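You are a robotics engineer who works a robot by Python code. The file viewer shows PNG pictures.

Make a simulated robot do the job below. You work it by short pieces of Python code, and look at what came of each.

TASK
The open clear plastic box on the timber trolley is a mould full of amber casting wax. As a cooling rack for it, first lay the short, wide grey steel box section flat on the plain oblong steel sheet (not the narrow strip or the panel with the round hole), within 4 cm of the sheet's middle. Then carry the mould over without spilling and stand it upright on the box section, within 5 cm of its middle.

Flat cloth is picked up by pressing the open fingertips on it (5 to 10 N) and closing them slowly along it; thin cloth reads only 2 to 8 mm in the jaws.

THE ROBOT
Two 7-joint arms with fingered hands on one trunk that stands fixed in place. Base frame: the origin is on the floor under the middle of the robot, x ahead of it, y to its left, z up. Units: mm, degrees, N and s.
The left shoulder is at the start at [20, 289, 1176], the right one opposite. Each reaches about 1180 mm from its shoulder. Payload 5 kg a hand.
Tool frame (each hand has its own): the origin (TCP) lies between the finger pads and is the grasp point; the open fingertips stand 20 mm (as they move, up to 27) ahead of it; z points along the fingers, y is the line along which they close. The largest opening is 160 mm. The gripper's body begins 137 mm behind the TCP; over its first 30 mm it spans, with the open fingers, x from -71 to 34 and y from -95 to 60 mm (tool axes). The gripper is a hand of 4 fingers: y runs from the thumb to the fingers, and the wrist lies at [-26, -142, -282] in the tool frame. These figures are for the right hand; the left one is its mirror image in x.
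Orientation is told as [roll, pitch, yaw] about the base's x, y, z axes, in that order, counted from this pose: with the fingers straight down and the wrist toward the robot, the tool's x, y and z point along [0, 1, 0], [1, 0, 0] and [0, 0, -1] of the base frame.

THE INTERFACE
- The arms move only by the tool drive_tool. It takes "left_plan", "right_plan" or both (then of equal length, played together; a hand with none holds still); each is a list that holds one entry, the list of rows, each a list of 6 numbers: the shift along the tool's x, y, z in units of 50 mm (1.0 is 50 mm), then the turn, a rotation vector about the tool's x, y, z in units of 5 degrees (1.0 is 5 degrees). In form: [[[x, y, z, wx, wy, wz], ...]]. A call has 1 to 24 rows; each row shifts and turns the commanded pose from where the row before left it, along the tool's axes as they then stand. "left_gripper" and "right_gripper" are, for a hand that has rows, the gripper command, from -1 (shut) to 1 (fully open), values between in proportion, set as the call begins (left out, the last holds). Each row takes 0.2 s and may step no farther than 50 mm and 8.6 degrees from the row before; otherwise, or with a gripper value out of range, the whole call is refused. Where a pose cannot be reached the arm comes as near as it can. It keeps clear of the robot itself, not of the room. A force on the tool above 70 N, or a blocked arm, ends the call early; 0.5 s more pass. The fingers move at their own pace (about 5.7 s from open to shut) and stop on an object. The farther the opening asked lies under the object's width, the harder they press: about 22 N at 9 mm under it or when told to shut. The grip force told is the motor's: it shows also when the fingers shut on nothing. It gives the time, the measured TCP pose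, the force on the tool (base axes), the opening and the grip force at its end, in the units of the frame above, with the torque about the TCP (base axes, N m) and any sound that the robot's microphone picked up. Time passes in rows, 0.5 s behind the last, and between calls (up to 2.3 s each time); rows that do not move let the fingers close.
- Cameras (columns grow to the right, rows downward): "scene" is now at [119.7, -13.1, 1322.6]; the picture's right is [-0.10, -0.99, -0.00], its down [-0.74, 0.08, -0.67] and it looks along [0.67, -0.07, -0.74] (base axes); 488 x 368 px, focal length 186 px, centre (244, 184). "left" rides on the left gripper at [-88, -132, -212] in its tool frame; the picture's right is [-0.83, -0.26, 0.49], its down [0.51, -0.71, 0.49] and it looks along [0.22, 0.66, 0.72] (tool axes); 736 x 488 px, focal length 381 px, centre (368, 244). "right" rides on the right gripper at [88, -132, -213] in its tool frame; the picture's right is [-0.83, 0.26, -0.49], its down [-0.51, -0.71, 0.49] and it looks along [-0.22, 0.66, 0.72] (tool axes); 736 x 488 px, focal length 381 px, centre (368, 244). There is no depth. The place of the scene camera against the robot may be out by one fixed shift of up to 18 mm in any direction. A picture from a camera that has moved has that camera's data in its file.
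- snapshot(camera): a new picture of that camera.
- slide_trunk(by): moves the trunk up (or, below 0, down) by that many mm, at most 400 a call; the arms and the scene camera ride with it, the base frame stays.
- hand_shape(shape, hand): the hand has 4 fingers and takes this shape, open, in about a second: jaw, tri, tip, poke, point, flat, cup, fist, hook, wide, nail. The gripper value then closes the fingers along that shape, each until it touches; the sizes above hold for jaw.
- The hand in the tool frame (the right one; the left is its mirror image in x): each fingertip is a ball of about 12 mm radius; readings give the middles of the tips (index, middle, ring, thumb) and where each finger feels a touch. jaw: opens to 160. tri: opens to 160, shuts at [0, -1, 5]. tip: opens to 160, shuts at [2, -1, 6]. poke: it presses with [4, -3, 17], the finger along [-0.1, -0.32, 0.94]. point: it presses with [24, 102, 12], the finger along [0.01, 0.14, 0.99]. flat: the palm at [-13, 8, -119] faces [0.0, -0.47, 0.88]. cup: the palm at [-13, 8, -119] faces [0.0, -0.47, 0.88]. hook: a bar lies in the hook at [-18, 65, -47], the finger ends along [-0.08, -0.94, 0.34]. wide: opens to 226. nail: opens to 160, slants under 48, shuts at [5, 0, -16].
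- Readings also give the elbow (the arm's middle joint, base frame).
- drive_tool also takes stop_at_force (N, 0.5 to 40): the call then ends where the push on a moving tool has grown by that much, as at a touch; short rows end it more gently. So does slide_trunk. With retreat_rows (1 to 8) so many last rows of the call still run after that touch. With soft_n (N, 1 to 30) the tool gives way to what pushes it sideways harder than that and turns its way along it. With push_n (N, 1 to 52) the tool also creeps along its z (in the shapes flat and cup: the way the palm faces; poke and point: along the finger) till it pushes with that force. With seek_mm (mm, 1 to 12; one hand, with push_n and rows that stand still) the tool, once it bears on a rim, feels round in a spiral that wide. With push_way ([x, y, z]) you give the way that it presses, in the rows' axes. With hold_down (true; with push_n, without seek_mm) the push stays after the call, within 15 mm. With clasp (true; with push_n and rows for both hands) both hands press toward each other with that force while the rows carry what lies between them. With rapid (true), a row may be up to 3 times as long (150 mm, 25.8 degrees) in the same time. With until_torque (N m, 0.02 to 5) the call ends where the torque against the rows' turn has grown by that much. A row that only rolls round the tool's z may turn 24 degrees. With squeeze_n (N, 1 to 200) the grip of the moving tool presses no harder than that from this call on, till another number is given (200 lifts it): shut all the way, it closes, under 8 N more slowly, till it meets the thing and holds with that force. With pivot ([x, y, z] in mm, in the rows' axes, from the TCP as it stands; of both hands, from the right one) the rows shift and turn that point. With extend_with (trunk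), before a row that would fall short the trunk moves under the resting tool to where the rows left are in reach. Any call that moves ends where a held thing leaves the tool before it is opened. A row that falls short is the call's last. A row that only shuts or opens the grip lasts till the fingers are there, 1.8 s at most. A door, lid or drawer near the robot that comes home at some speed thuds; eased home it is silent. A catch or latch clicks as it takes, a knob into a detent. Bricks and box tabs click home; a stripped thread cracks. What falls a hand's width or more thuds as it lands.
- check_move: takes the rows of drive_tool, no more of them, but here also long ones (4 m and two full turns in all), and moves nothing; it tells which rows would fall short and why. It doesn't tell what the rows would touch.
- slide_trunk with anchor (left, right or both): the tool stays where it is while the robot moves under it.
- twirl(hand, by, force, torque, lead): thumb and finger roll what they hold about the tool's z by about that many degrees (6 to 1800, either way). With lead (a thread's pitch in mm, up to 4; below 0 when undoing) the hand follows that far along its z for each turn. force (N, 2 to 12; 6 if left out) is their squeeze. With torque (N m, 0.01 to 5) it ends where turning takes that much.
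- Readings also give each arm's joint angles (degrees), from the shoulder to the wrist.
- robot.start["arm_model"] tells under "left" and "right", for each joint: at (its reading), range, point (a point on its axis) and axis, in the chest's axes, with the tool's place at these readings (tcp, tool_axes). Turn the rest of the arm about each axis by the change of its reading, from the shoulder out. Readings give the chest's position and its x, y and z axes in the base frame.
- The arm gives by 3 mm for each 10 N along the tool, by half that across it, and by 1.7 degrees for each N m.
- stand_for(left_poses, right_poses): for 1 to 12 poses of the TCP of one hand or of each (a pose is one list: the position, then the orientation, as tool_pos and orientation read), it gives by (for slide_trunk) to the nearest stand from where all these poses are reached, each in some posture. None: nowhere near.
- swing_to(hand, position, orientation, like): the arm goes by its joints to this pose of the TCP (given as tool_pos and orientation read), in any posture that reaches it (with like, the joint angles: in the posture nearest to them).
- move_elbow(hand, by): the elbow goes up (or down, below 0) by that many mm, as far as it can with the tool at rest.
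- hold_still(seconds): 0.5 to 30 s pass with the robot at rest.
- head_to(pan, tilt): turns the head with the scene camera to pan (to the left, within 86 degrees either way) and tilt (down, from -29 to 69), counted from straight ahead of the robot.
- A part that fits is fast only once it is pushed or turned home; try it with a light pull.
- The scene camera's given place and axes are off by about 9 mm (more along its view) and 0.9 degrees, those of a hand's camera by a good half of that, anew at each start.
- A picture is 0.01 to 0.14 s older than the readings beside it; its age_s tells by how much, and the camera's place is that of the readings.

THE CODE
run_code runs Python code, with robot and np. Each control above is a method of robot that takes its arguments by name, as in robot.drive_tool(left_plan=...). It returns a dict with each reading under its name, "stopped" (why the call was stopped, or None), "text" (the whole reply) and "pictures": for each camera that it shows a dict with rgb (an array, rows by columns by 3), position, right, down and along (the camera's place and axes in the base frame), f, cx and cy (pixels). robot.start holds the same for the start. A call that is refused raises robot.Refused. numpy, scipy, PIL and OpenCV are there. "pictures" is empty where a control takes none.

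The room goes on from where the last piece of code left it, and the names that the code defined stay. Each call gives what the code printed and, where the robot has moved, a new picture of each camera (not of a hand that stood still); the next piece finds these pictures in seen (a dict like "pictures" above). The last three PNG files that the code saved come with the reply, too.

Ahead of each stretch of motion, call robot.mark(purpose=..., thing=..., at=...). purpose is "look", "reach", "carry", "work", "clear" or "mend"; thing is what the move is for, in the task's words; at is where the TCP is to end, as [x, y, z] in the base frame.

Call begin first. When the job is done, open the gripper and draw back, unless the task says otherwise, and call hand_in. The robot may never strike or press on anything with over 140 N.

Request:
begin()

```text
The code runs in /workdir/runs/start0.
t: 0.0
left_tool_pos: [750.4, 50.2, 995.3]
left_orientation: [0.0, 0.1, 0.1]
left_ft_force: [0.5, 0.2, -0.2]
left_wrist_torque: [0.0, -0.01, -0.02]
left_gripper_width: 159.6
left_grip_force: 0.0
left_shape: jaw
left_fingertips: [[-10.7, 91.1, 5.1], [19.0, 92.4, 6.1], [48.1, 93.2, 0.3], [-0.4, -92.8, 3.5]]
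left_joint angles: [136.3, 9.6, 39.9, 96.4, 96.1, 41.0, -100.1]
left_elbow: [345.4, 344.7, 1476.1]
right_tool_pos: [565.6, -564.8, 961.3]
right_orientation: [0.1, 0.0, 0.0]
right_ft_force: [0.4, 0.3, -0.2]
right_wrist_torque: [0.0, 0.01, 0.03]
right_gripper_width: 159.5
right_grip_force: 0.0
right_shape: jaw
right_fingertips: [[11.5, 90.6, 5.3], [-18.6, 91.1, 6.6], [-47.9, 93.2, -0.6], [-0.3, -93.7, 3.7]]
right_joint angles: [145.2, -0.5, -47.0, 118.3, -86.9, 44.3, 67.8]
right_elbow: [294.9, -307.9, 1529.8]
trunk travel left (down, up): [-178.0, 512.0]
chest position: [8.3, -2.1, 1174.6]
chest axes: [[1.0, 0.0, -0.0074], [0.0, 1.0, 0.002], [0.0074, -0.002, 1.0]]
head pan, tilt: [-6.0, 47.3]
at 0 s; pictures: scene, right, left
```

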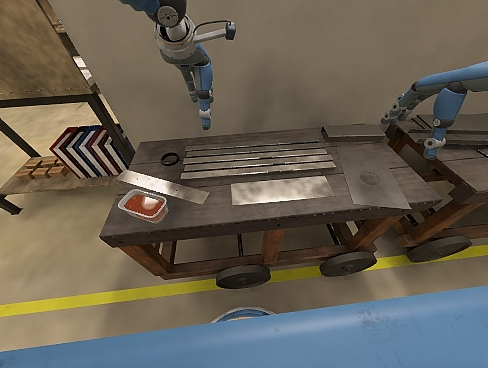

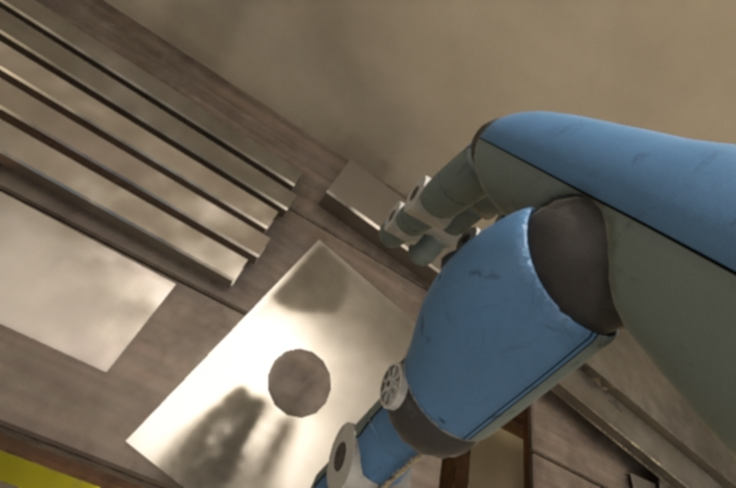

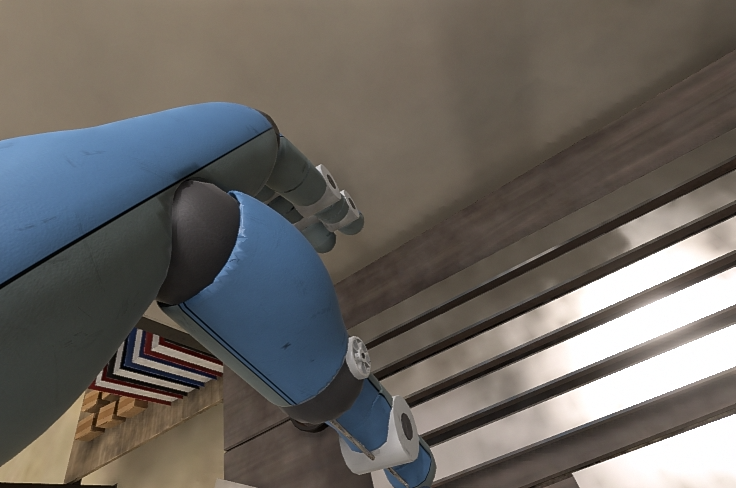

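```python
from PIL import Image
import cv2, json
S=robot.start
print(S.keys())
P=S['pictures']
for k,p in P.items():
    print(k,{a:(b if a!='rgb' else b.shape) for a,b in p.items()})
print(S['arm_model'])
def crop(p,box,s,name):
    im=Image.fromarray(p['rgb']).crop(box)
    im=im.resize((im.width*s,im.height*s),Image.BICUBIC); im.save(name)
crop(P['scene'],(90,100,290,260),6,'a.png')
crop(P['scene'],(270,90,470,250),6,'b.png')
crop(P['right'],(200,100,500,330),4,'c.png')
```

```text
dict_keys(['stopped', 'text', 't', 'left_tool_pos', 'left_orientation', 'left_ft_force', 'left_wrist_torque', 'left_gripper_width', 'left_grip_force', 'left_shape', 'left_fingertips', 'left_joint angles', 'left_elbow', 'right_tool_pos', 'right_orientation', 'right_ft_force', 'right_wrist_torque', 'right_gripper_width', 'right_grip_force', 'right_shape', 'right_fingertips', 'right_joint angles', 'right_elbow', 'trunk travel left (down, up)', 'chest position', 'chest axes', 'head pan, tilt', 'pictures', 'arm_model'])
scene {'position': array([ 119.7,  -13.1, 1322.6]), 'right': array([-0.1043, -0.9945, -0.0012]), 'down': array([-0.7359,  0.078 , -0.6726]), 'along': array([ 0.669 , -0.0693, -0.74  ]), 'f': 186.4, 'cx': 244.0, 'cy': 184.0, 'age_s': 0.018, 'rgb': (368, 488, 3)}
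right {'position': array([ 435.2, -477.3, 1173.7]), 'right': array([ 0.2604, -0.835 ,  0.4848]), 'down': array([-0.7091, -0.5061, -0.491 ]), 'along': array([ 0.6554, -0.2159, -0.7239]), 'f': 380.9, 'cx': 368.0, 'cy': 244.0, 'age_s': 0.023, 'rgb': (488, 736, 3)}
left {'position': array([ 619.1,  -38.6, 1207.4]), 'right': array([-0.2592, -0.8342, -0.4866]), 'down': array([-0.7106,  0.506 , -0.4889]), 'along': array([ 0.6541,  0.2191, -0.724 ]), 'f': 380.9, 'cx': 368.0, 'cy': 244.0, 'age_s': 0.038, 'rgb': (488, 736, 3)}
{'left': {'at': [136.3, 9.63, 39.87, 96.41, 96.13, 41.01, -100.1], 'range': [[-66.0, 170.0], [-23.0, 147.0], [-147.0, 147.0], [2.0, 144.0], [-164.0, 164.0], [-115.0, 115.0], [-172.0, 172.0]], 'point': [[11.3, 210.6, 0.6], [11.3, 291.4, 0.4], [102.0, 314.0, 96.7], [335.4, 344.9, 305.8], [434.2, 262.7, 259.6], [589.3, 80.9, 112.5], [623.0, 80.7, 69.0]], 'axis': [[0.0, -1.0, 0.002], [-0.7281, 0.0014, 0.6855], [-0.6758, -0.1687, -0.7175], [0.3788, 0.7556, -0.5345], [-0.5529, 0.6479, 0.524], [0.7784, 0.1771, 0.6023], [-0.6123, 0.0027, 0.7906]], 'slides': [False, False, False, False, False, False, False], 'tcp': [735.5, 53.5, -167.5], 'tool_axes': [[0.0002, 1.0, -0.0032], [0.9999, -0.0002, 0.0132], [0.0132, -0.0032, -0.9999]]}, 'right': {'at': [145.21, -0.46, -47.01, 118.34, -86.9, 44.33, 67.84], 'range': [[-66.0, 170.0], [-23.0, 147.0], [-147.0, 147.0], [2.0, 144.0], [-164.0, 164.0], [-115.0, 115.0], [-172.0, 172.0]], 'point': [[11.3, -205.9, 1.4], [11.3, -286.7, 1.6], [87.0, -285.4, 112.3], [283.3, -307.8, 357.6], [340.2, -405.3, 280.8], [404.9, -587.5, 77.3], [438.6, -587.6, 33.8]], 'axis': [[0.0, -1.0, 0.002], [0.8255, -0.0011, -0.5644], [0.5644, 0.0096, 0.8254], [0.6008, 0.681, -0.4188], [0.2303, -0.6491, -0.725], [0.7319, -0.3755, 0.5687], [0.6129, -0.002, -0.7901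]], 'slides': [False, False, False, False, False, False, False], 'tcp': [551.3, -561.8, -202.7], 'tool_axes': [[-0.0003, 1.0, -0.0027], [0.9999, 0.0003, 0.014], [0.014, -0.0027, -0.9999]]}}
at 0 s; pictures: a.png, b.png, c.png
```

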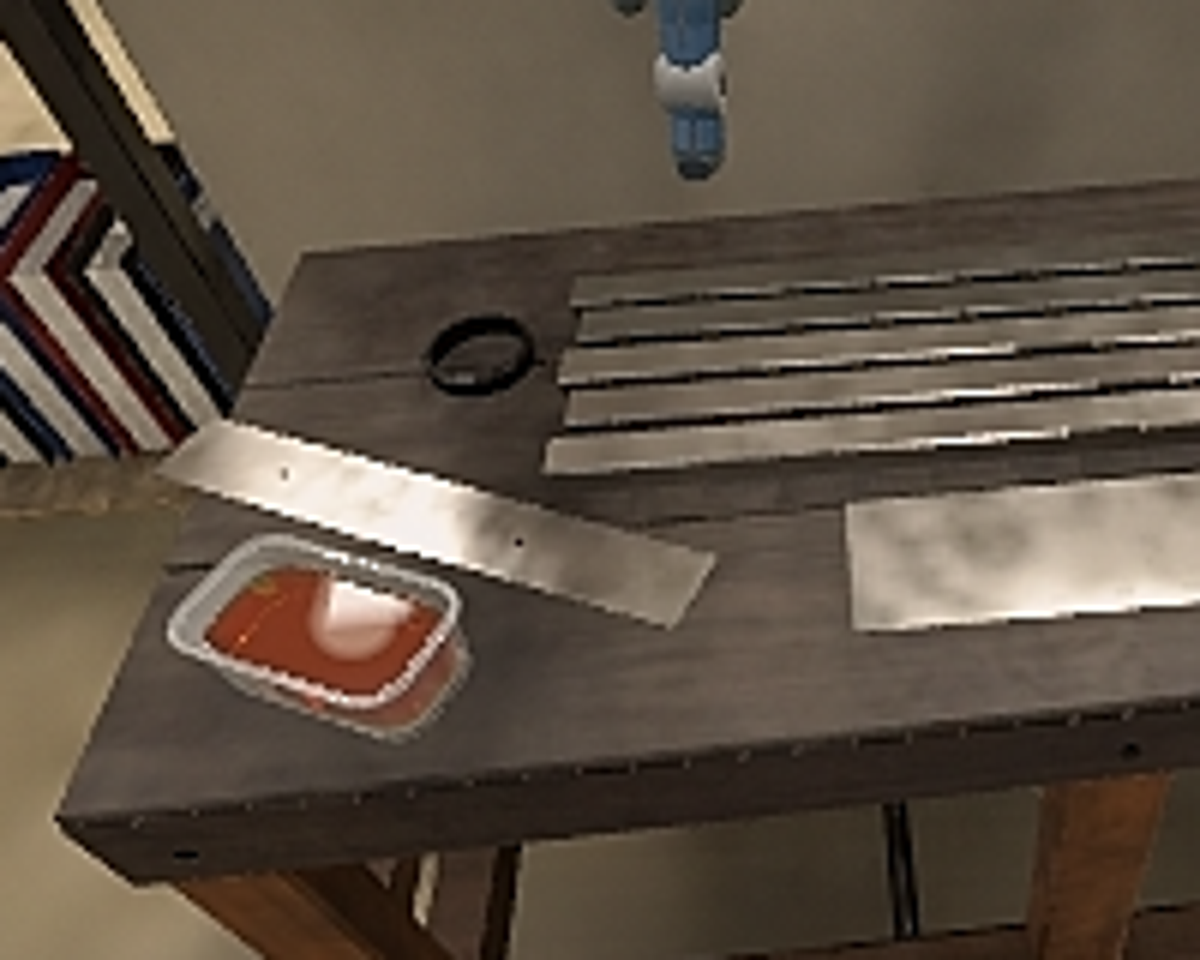

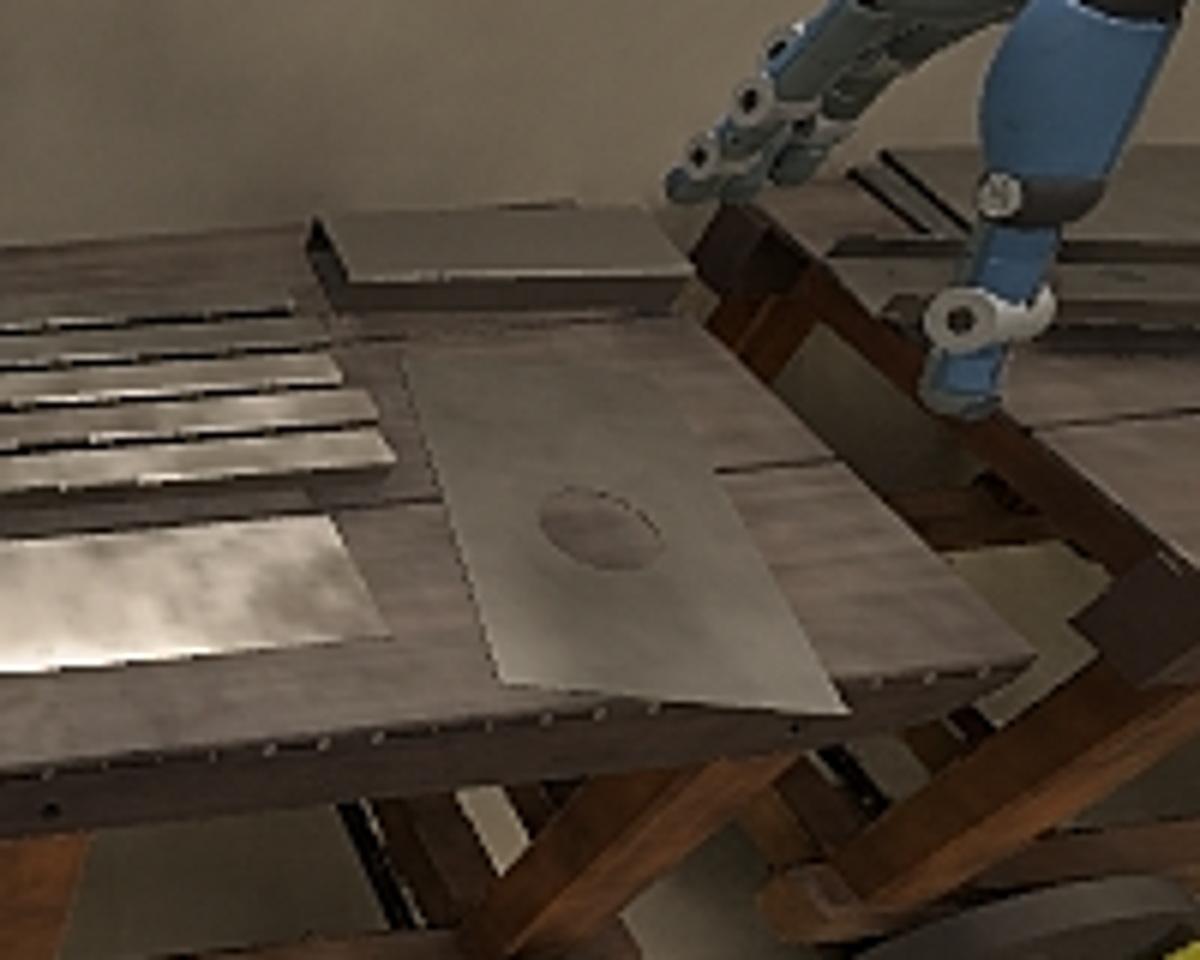

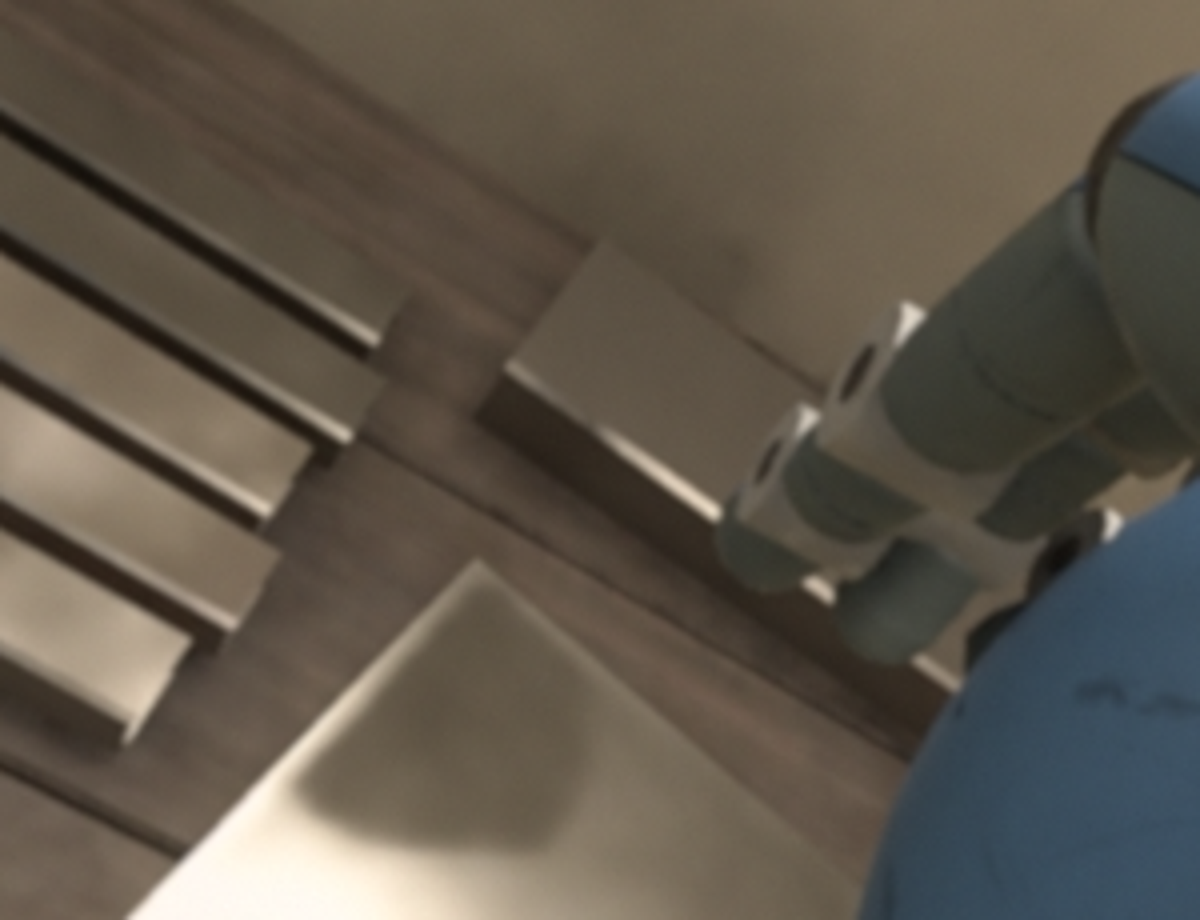

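```python
def ray(p,u,v):
    d=p['along']+p['right']*(u-p['cx'])/p['f']+p['down']*(v-p['cy'])/p['f']
    return np.array(p['position'],float), d/np.linalg.norm(d)
def tri(*obs):
    A=np.zeros((3,3));b=np.zeros(3);R=[]
    for p,u,v in obs:
        o,d=ray(p,u,v);M=np.eye(3)-np.outer(d,d);A+=M;b+=M@o;R.append((o,M))
    x=np.linalg.solve(A,b)
    return x.round(1),[round(float(np.linalg.norm(M@(x-o))),1) for o,M in R]
def onz(p,u,v,z):
    o,d=ray(p,u,v);return (o+d*(z-o[2])/d[2]).round(1)
def proj(p,X):
    d=np.array(X,float)-p['position'];z=d@p['along']
    return np.array([p['cx']+p['f']*(d@p['right'])/z,p['cy']+p['f']*(d@p['down'])/z])
sc,rc,lc=P['scene'],P['right'],P['left']
B=lambda u,v:(sc,270+u/6,90+v/6)
A_=lambda u,v:(sc,90+u/6,100+v/6)
C=lambda u,v:(rc,200+u/4,100+v/4)
print('sheet FR',tri(B(332,515),(rc,176,284)))
print('sheet NR',tri(B(390,636),(rc,107,372)))
print('panel FL',tri(B(404,350),C(478,558)))
print('panel NL',tri(B(500,684),(rc,126,441)))
print('hole',tri(B(601,528),(rc,299.5,382.5)))
print('box top NL',tri(B(350,281),C(508,368)))
print('box top FL',tri(B(318,214),C(606,240)))
print('box bot NL',tri(B(337,311),C(474,416)))
print('bar',tri(B(397,461),C(128,742)))
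crop(P['right'],(0,0,736,488),2,'a.png')
crop(P['left'],(0,0,736,488),2,'b.png')
crop(P['scene'],(0,0,488,368),3,'c.png')
```

```text
sheet FR (array([ 624.1, -412. ,  764.6]), [8.7, 8.7])
sheet NR (array([ 522.3, -410.3,  759.8]), [7.1, 7.1])
panel FL (array([ 768. , -524.8,  782.9]), [14.1, 14.1])
panel NL (array([ 478.5, -457.8,  764.4]), [4.9, 4.9])
hole (array([ 578.5, -572.2,  785.2]), [6.3, 6.3])
box top NL (array([ 838.4, -503.7,  798.5]), [14.7, 14.7])
box top FL (array([ 933.9, -514.5,  798.4]), [17.3, 17.3])
box bot NL (array([ 836.9, -502.6,  770.4]), [15.4, 15.4])
bar (array([ 643.4, -460.7,  789.5]), [12.1, 12.1])
at 0 s; pictures: a.png, b.png, c.png
```

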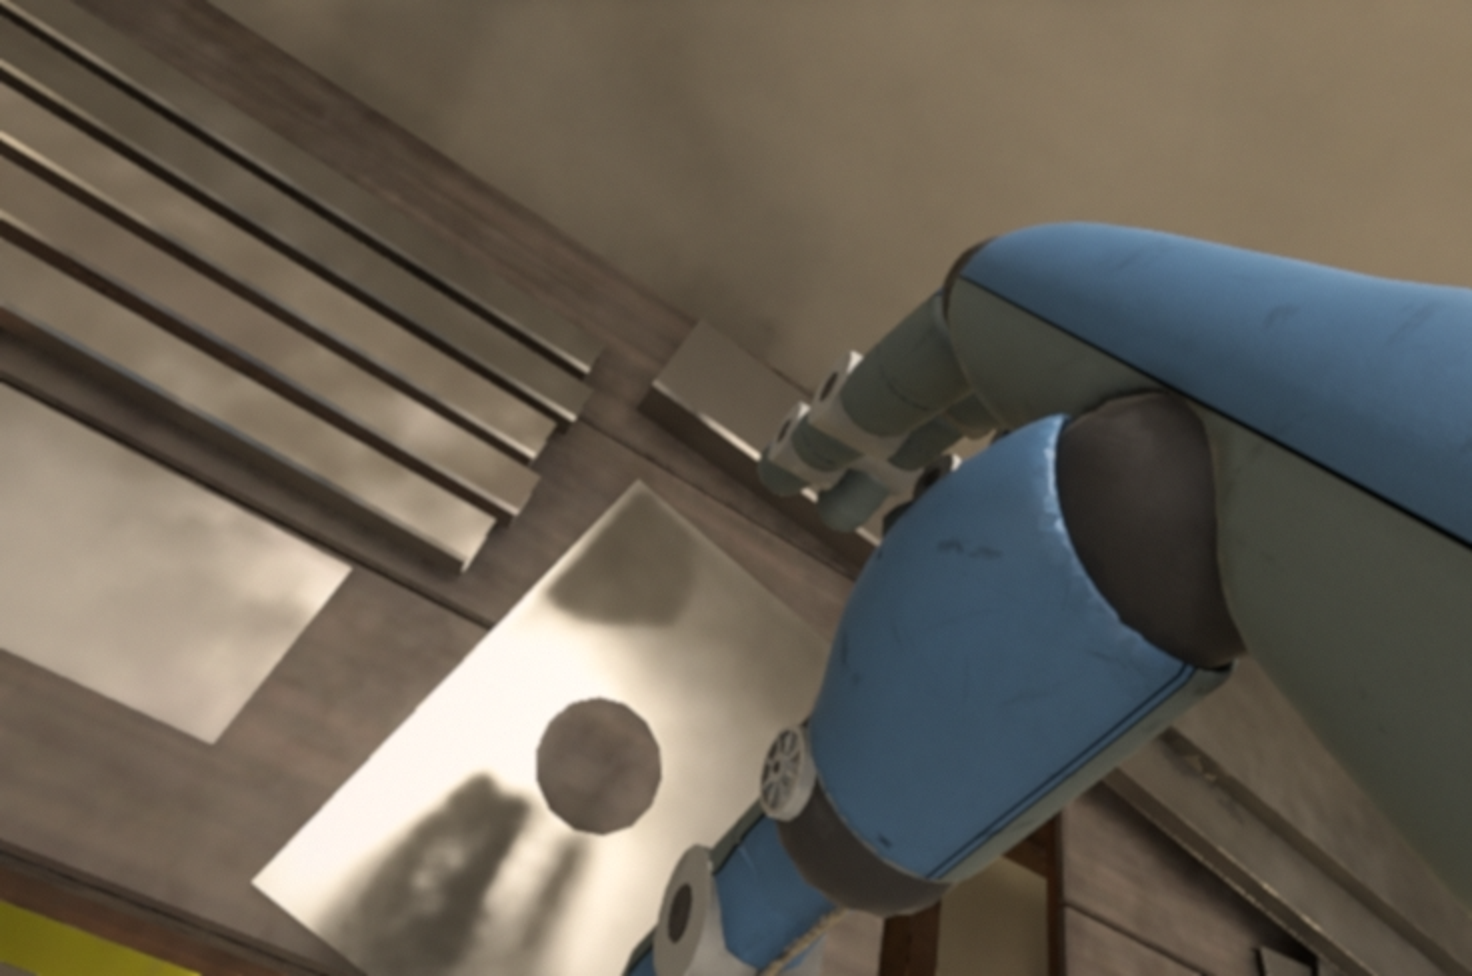

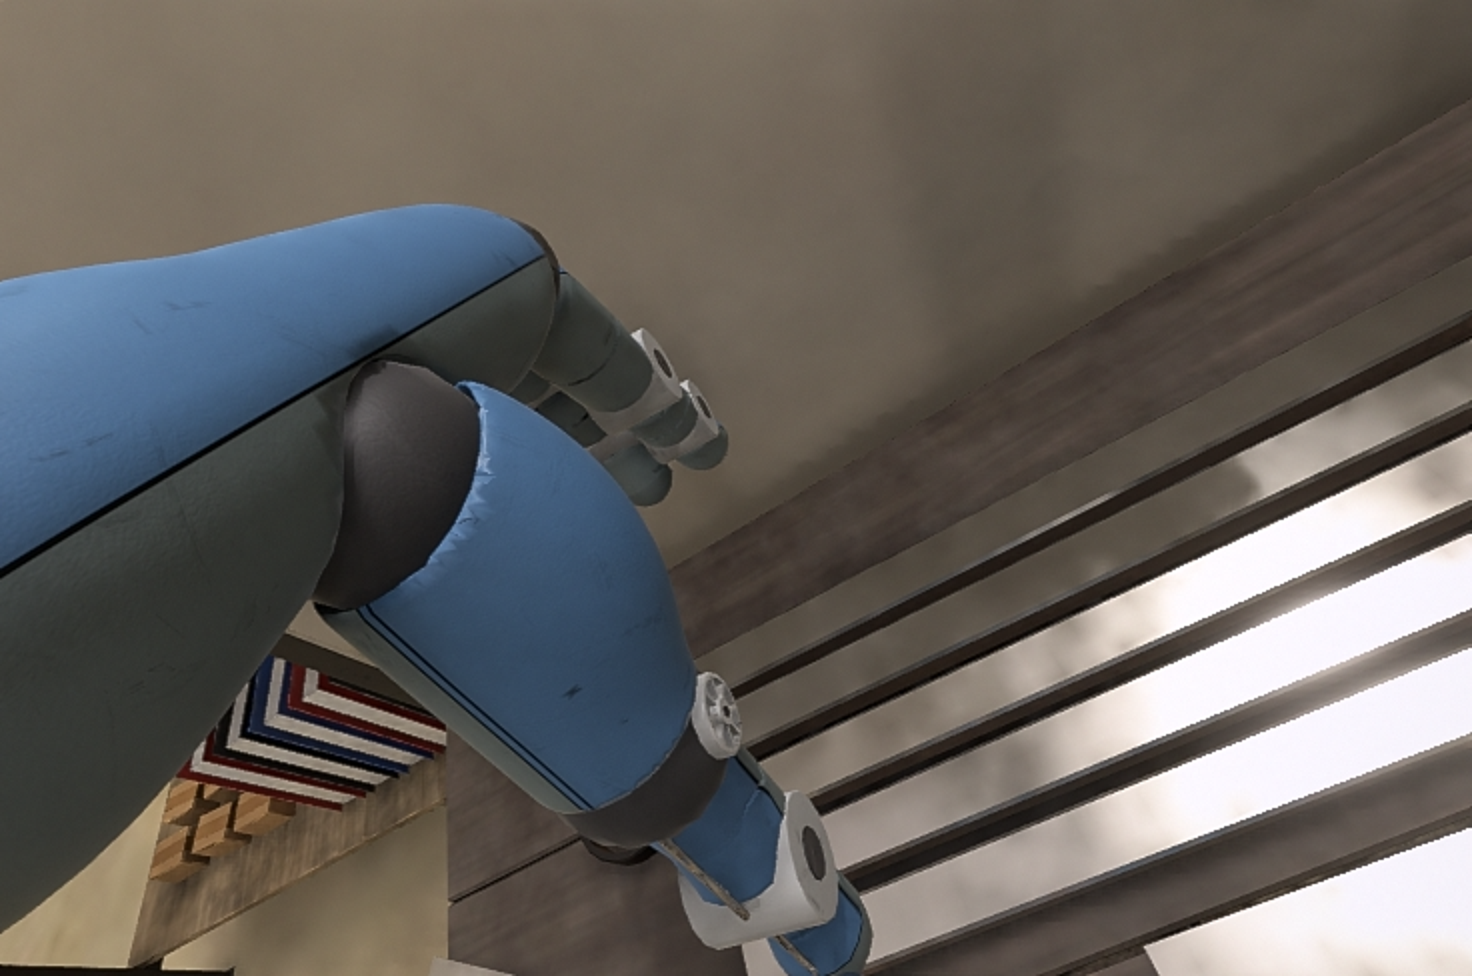

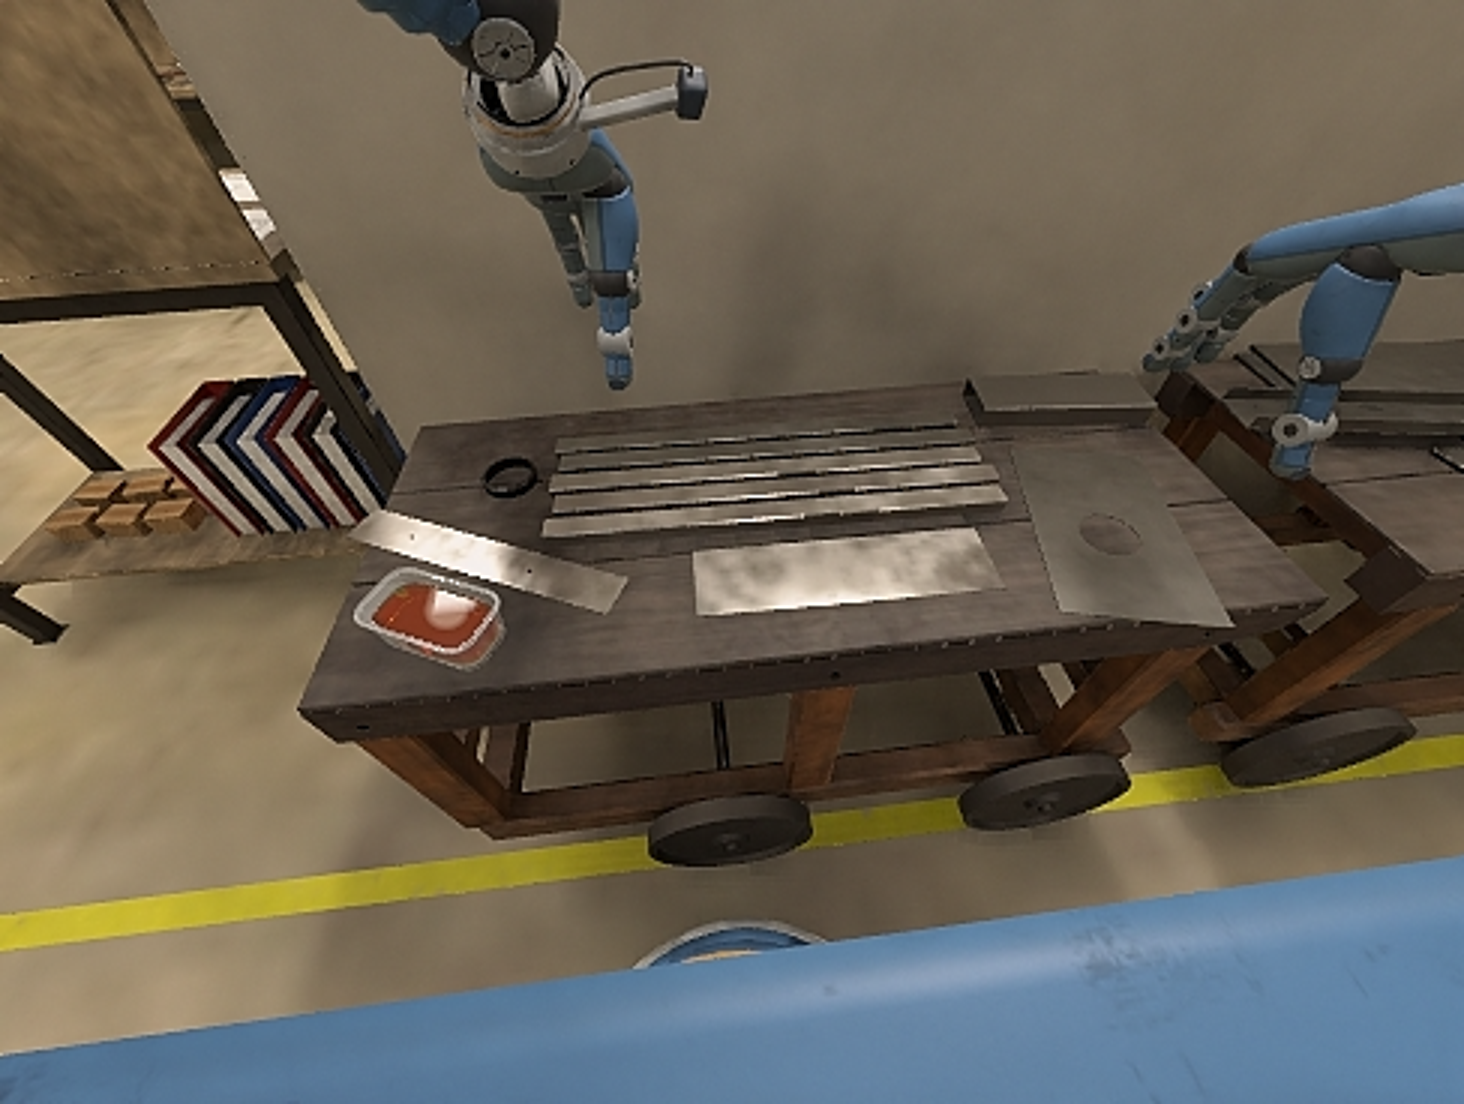

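```python
from scipy.spatial.transform import Rotation as Rot
from PIL import ImageDraw
R0=np.array([[0,1,0],[1,0,0],[0,0,-1]],float).T
def Rof(o): return Rot.from_euler('xyz',o,degrees=True).as_matrix()@R0
def tips(r,h):
    R=Rof(r[h+'_orientation']);return np.array(r[h+'_tool_pos'])+np.array(r[h+'_fingertips'])@R.T
def cropm(p,box,s,pts=(),gamma=1.0,grid=0):
    a=p['rgb']
    if gamma!=1: a=(255*(a/255.)**gamma).astype(np.uint8)
    im=Image.fromarray(a).crop(box);im=im.resize((im.width*s,im.height*s),Image.BICUBIC)
    d=ImageDraw.Draw(im)
    if grid:
        for u in range((box[0]//grid+1)*grid,box[2],grid):
            d.line([((u-box[0])*s,0),((u-box[0])*s,8)],fill='yellow');d.text(((u-box[0])*s+2,8),str(u),fill='yellow')
        for v in range((box[1]//grid+1)*grid,box[3],grid):
            d.line([(0,(v-box[1])*s),(8,(v-box[1])*s)],fill='yellow');d.text((10,(v-box[1])*s-5),str(v),fill='yellow')
    for X in pts:
        X=np.array(X,float);rad=X[3] if len(X)>3 else 0
        u,v=proj(p,X[:3]);u=(u-box[0])*s;v=(v-box[1])*s
        rr=max(3,rad*p['f']/((X[:3]-p['position'])@p['along'])*s)
        d.ellipse([u-rr,v-rr,u+rr,v+rr],outline=(0,255,0));d.point([u,v],fill=(255,0,0))
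    return im
T=[list(t)+[12] for h in('left','right') for t in tips(S,h)]
def side(*ims):
    W=sum(i.width for i in ims);H=max(i.height for i in ims);o=Image.new('RGB',(W,H));x=0
    for i in ims:o.paste(i,(x,0));x+=i.width
    return o
side(cropm(sc,(175,70,235,150),10,T,0.7,10),cropm(sc,(370,90,455,170),10,T,0.7,10)).save('a.png')
side(cropm(rc,(350,180,470,300),6,T[4:],0.7,10),cropm(lc,(280,170,400,290),6,T[:4],0.7,10)).save('b.png')
```

```text
at 0 s; pictures: a.png, b.png
```

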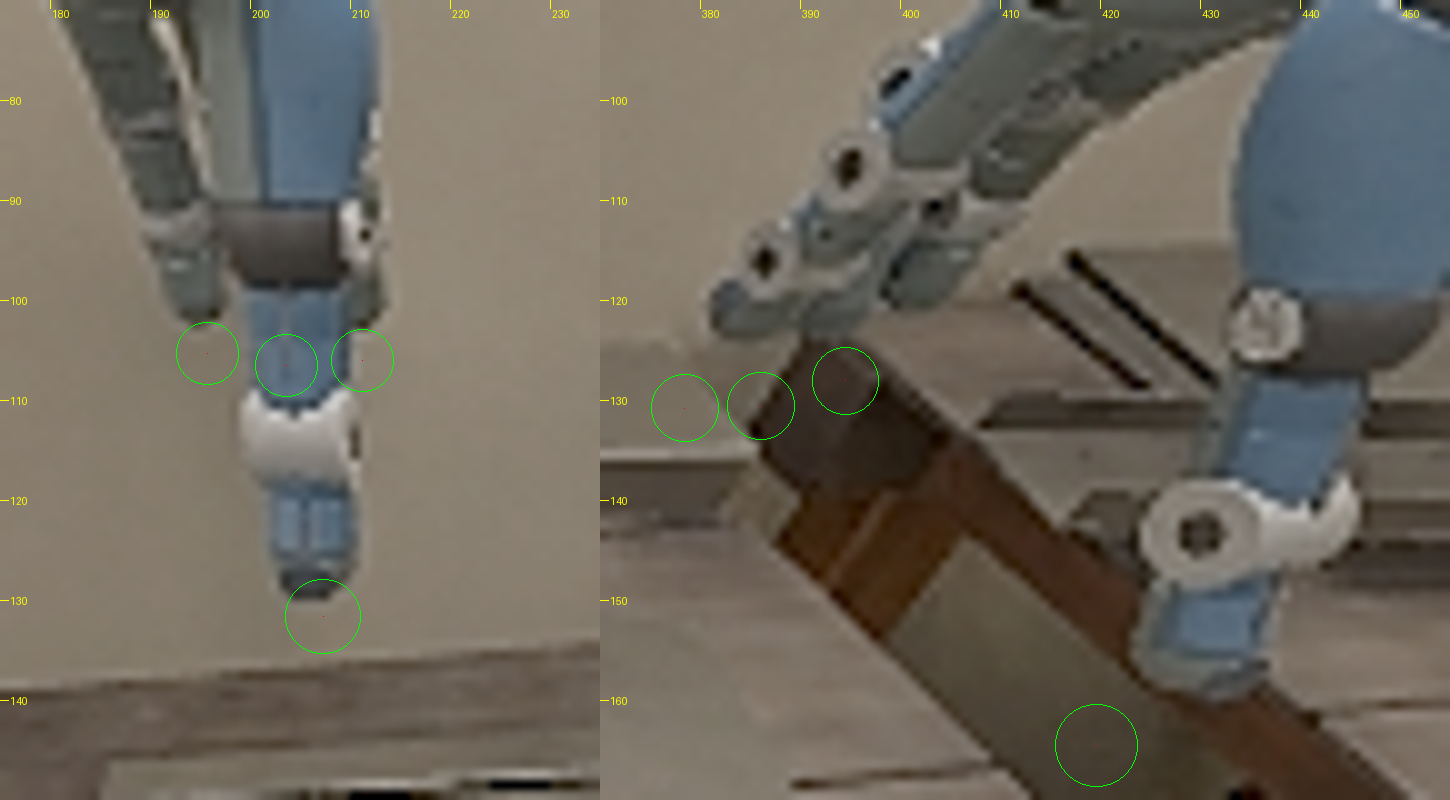

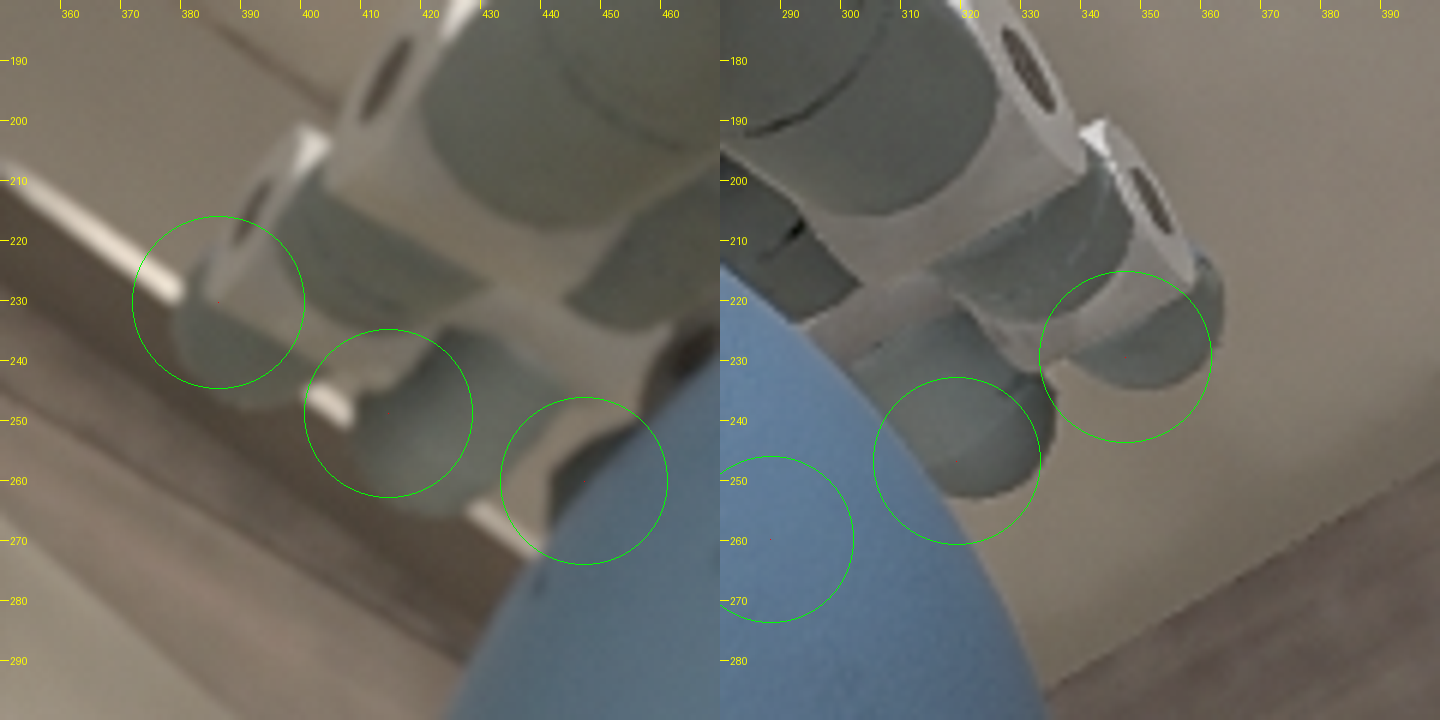

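```python
cropm(sc,(305,112,450,215),10,(),0.7,10).save('a.png')
cropm(sc,(95,135,245,245),10,(),0.7,10).save('b.png')
cropm(rc,(90,140,450,460),4,(),0.7,20).save('c.png')
```

```text
at 0 s; pictures: a.png, b.png, c.png
```

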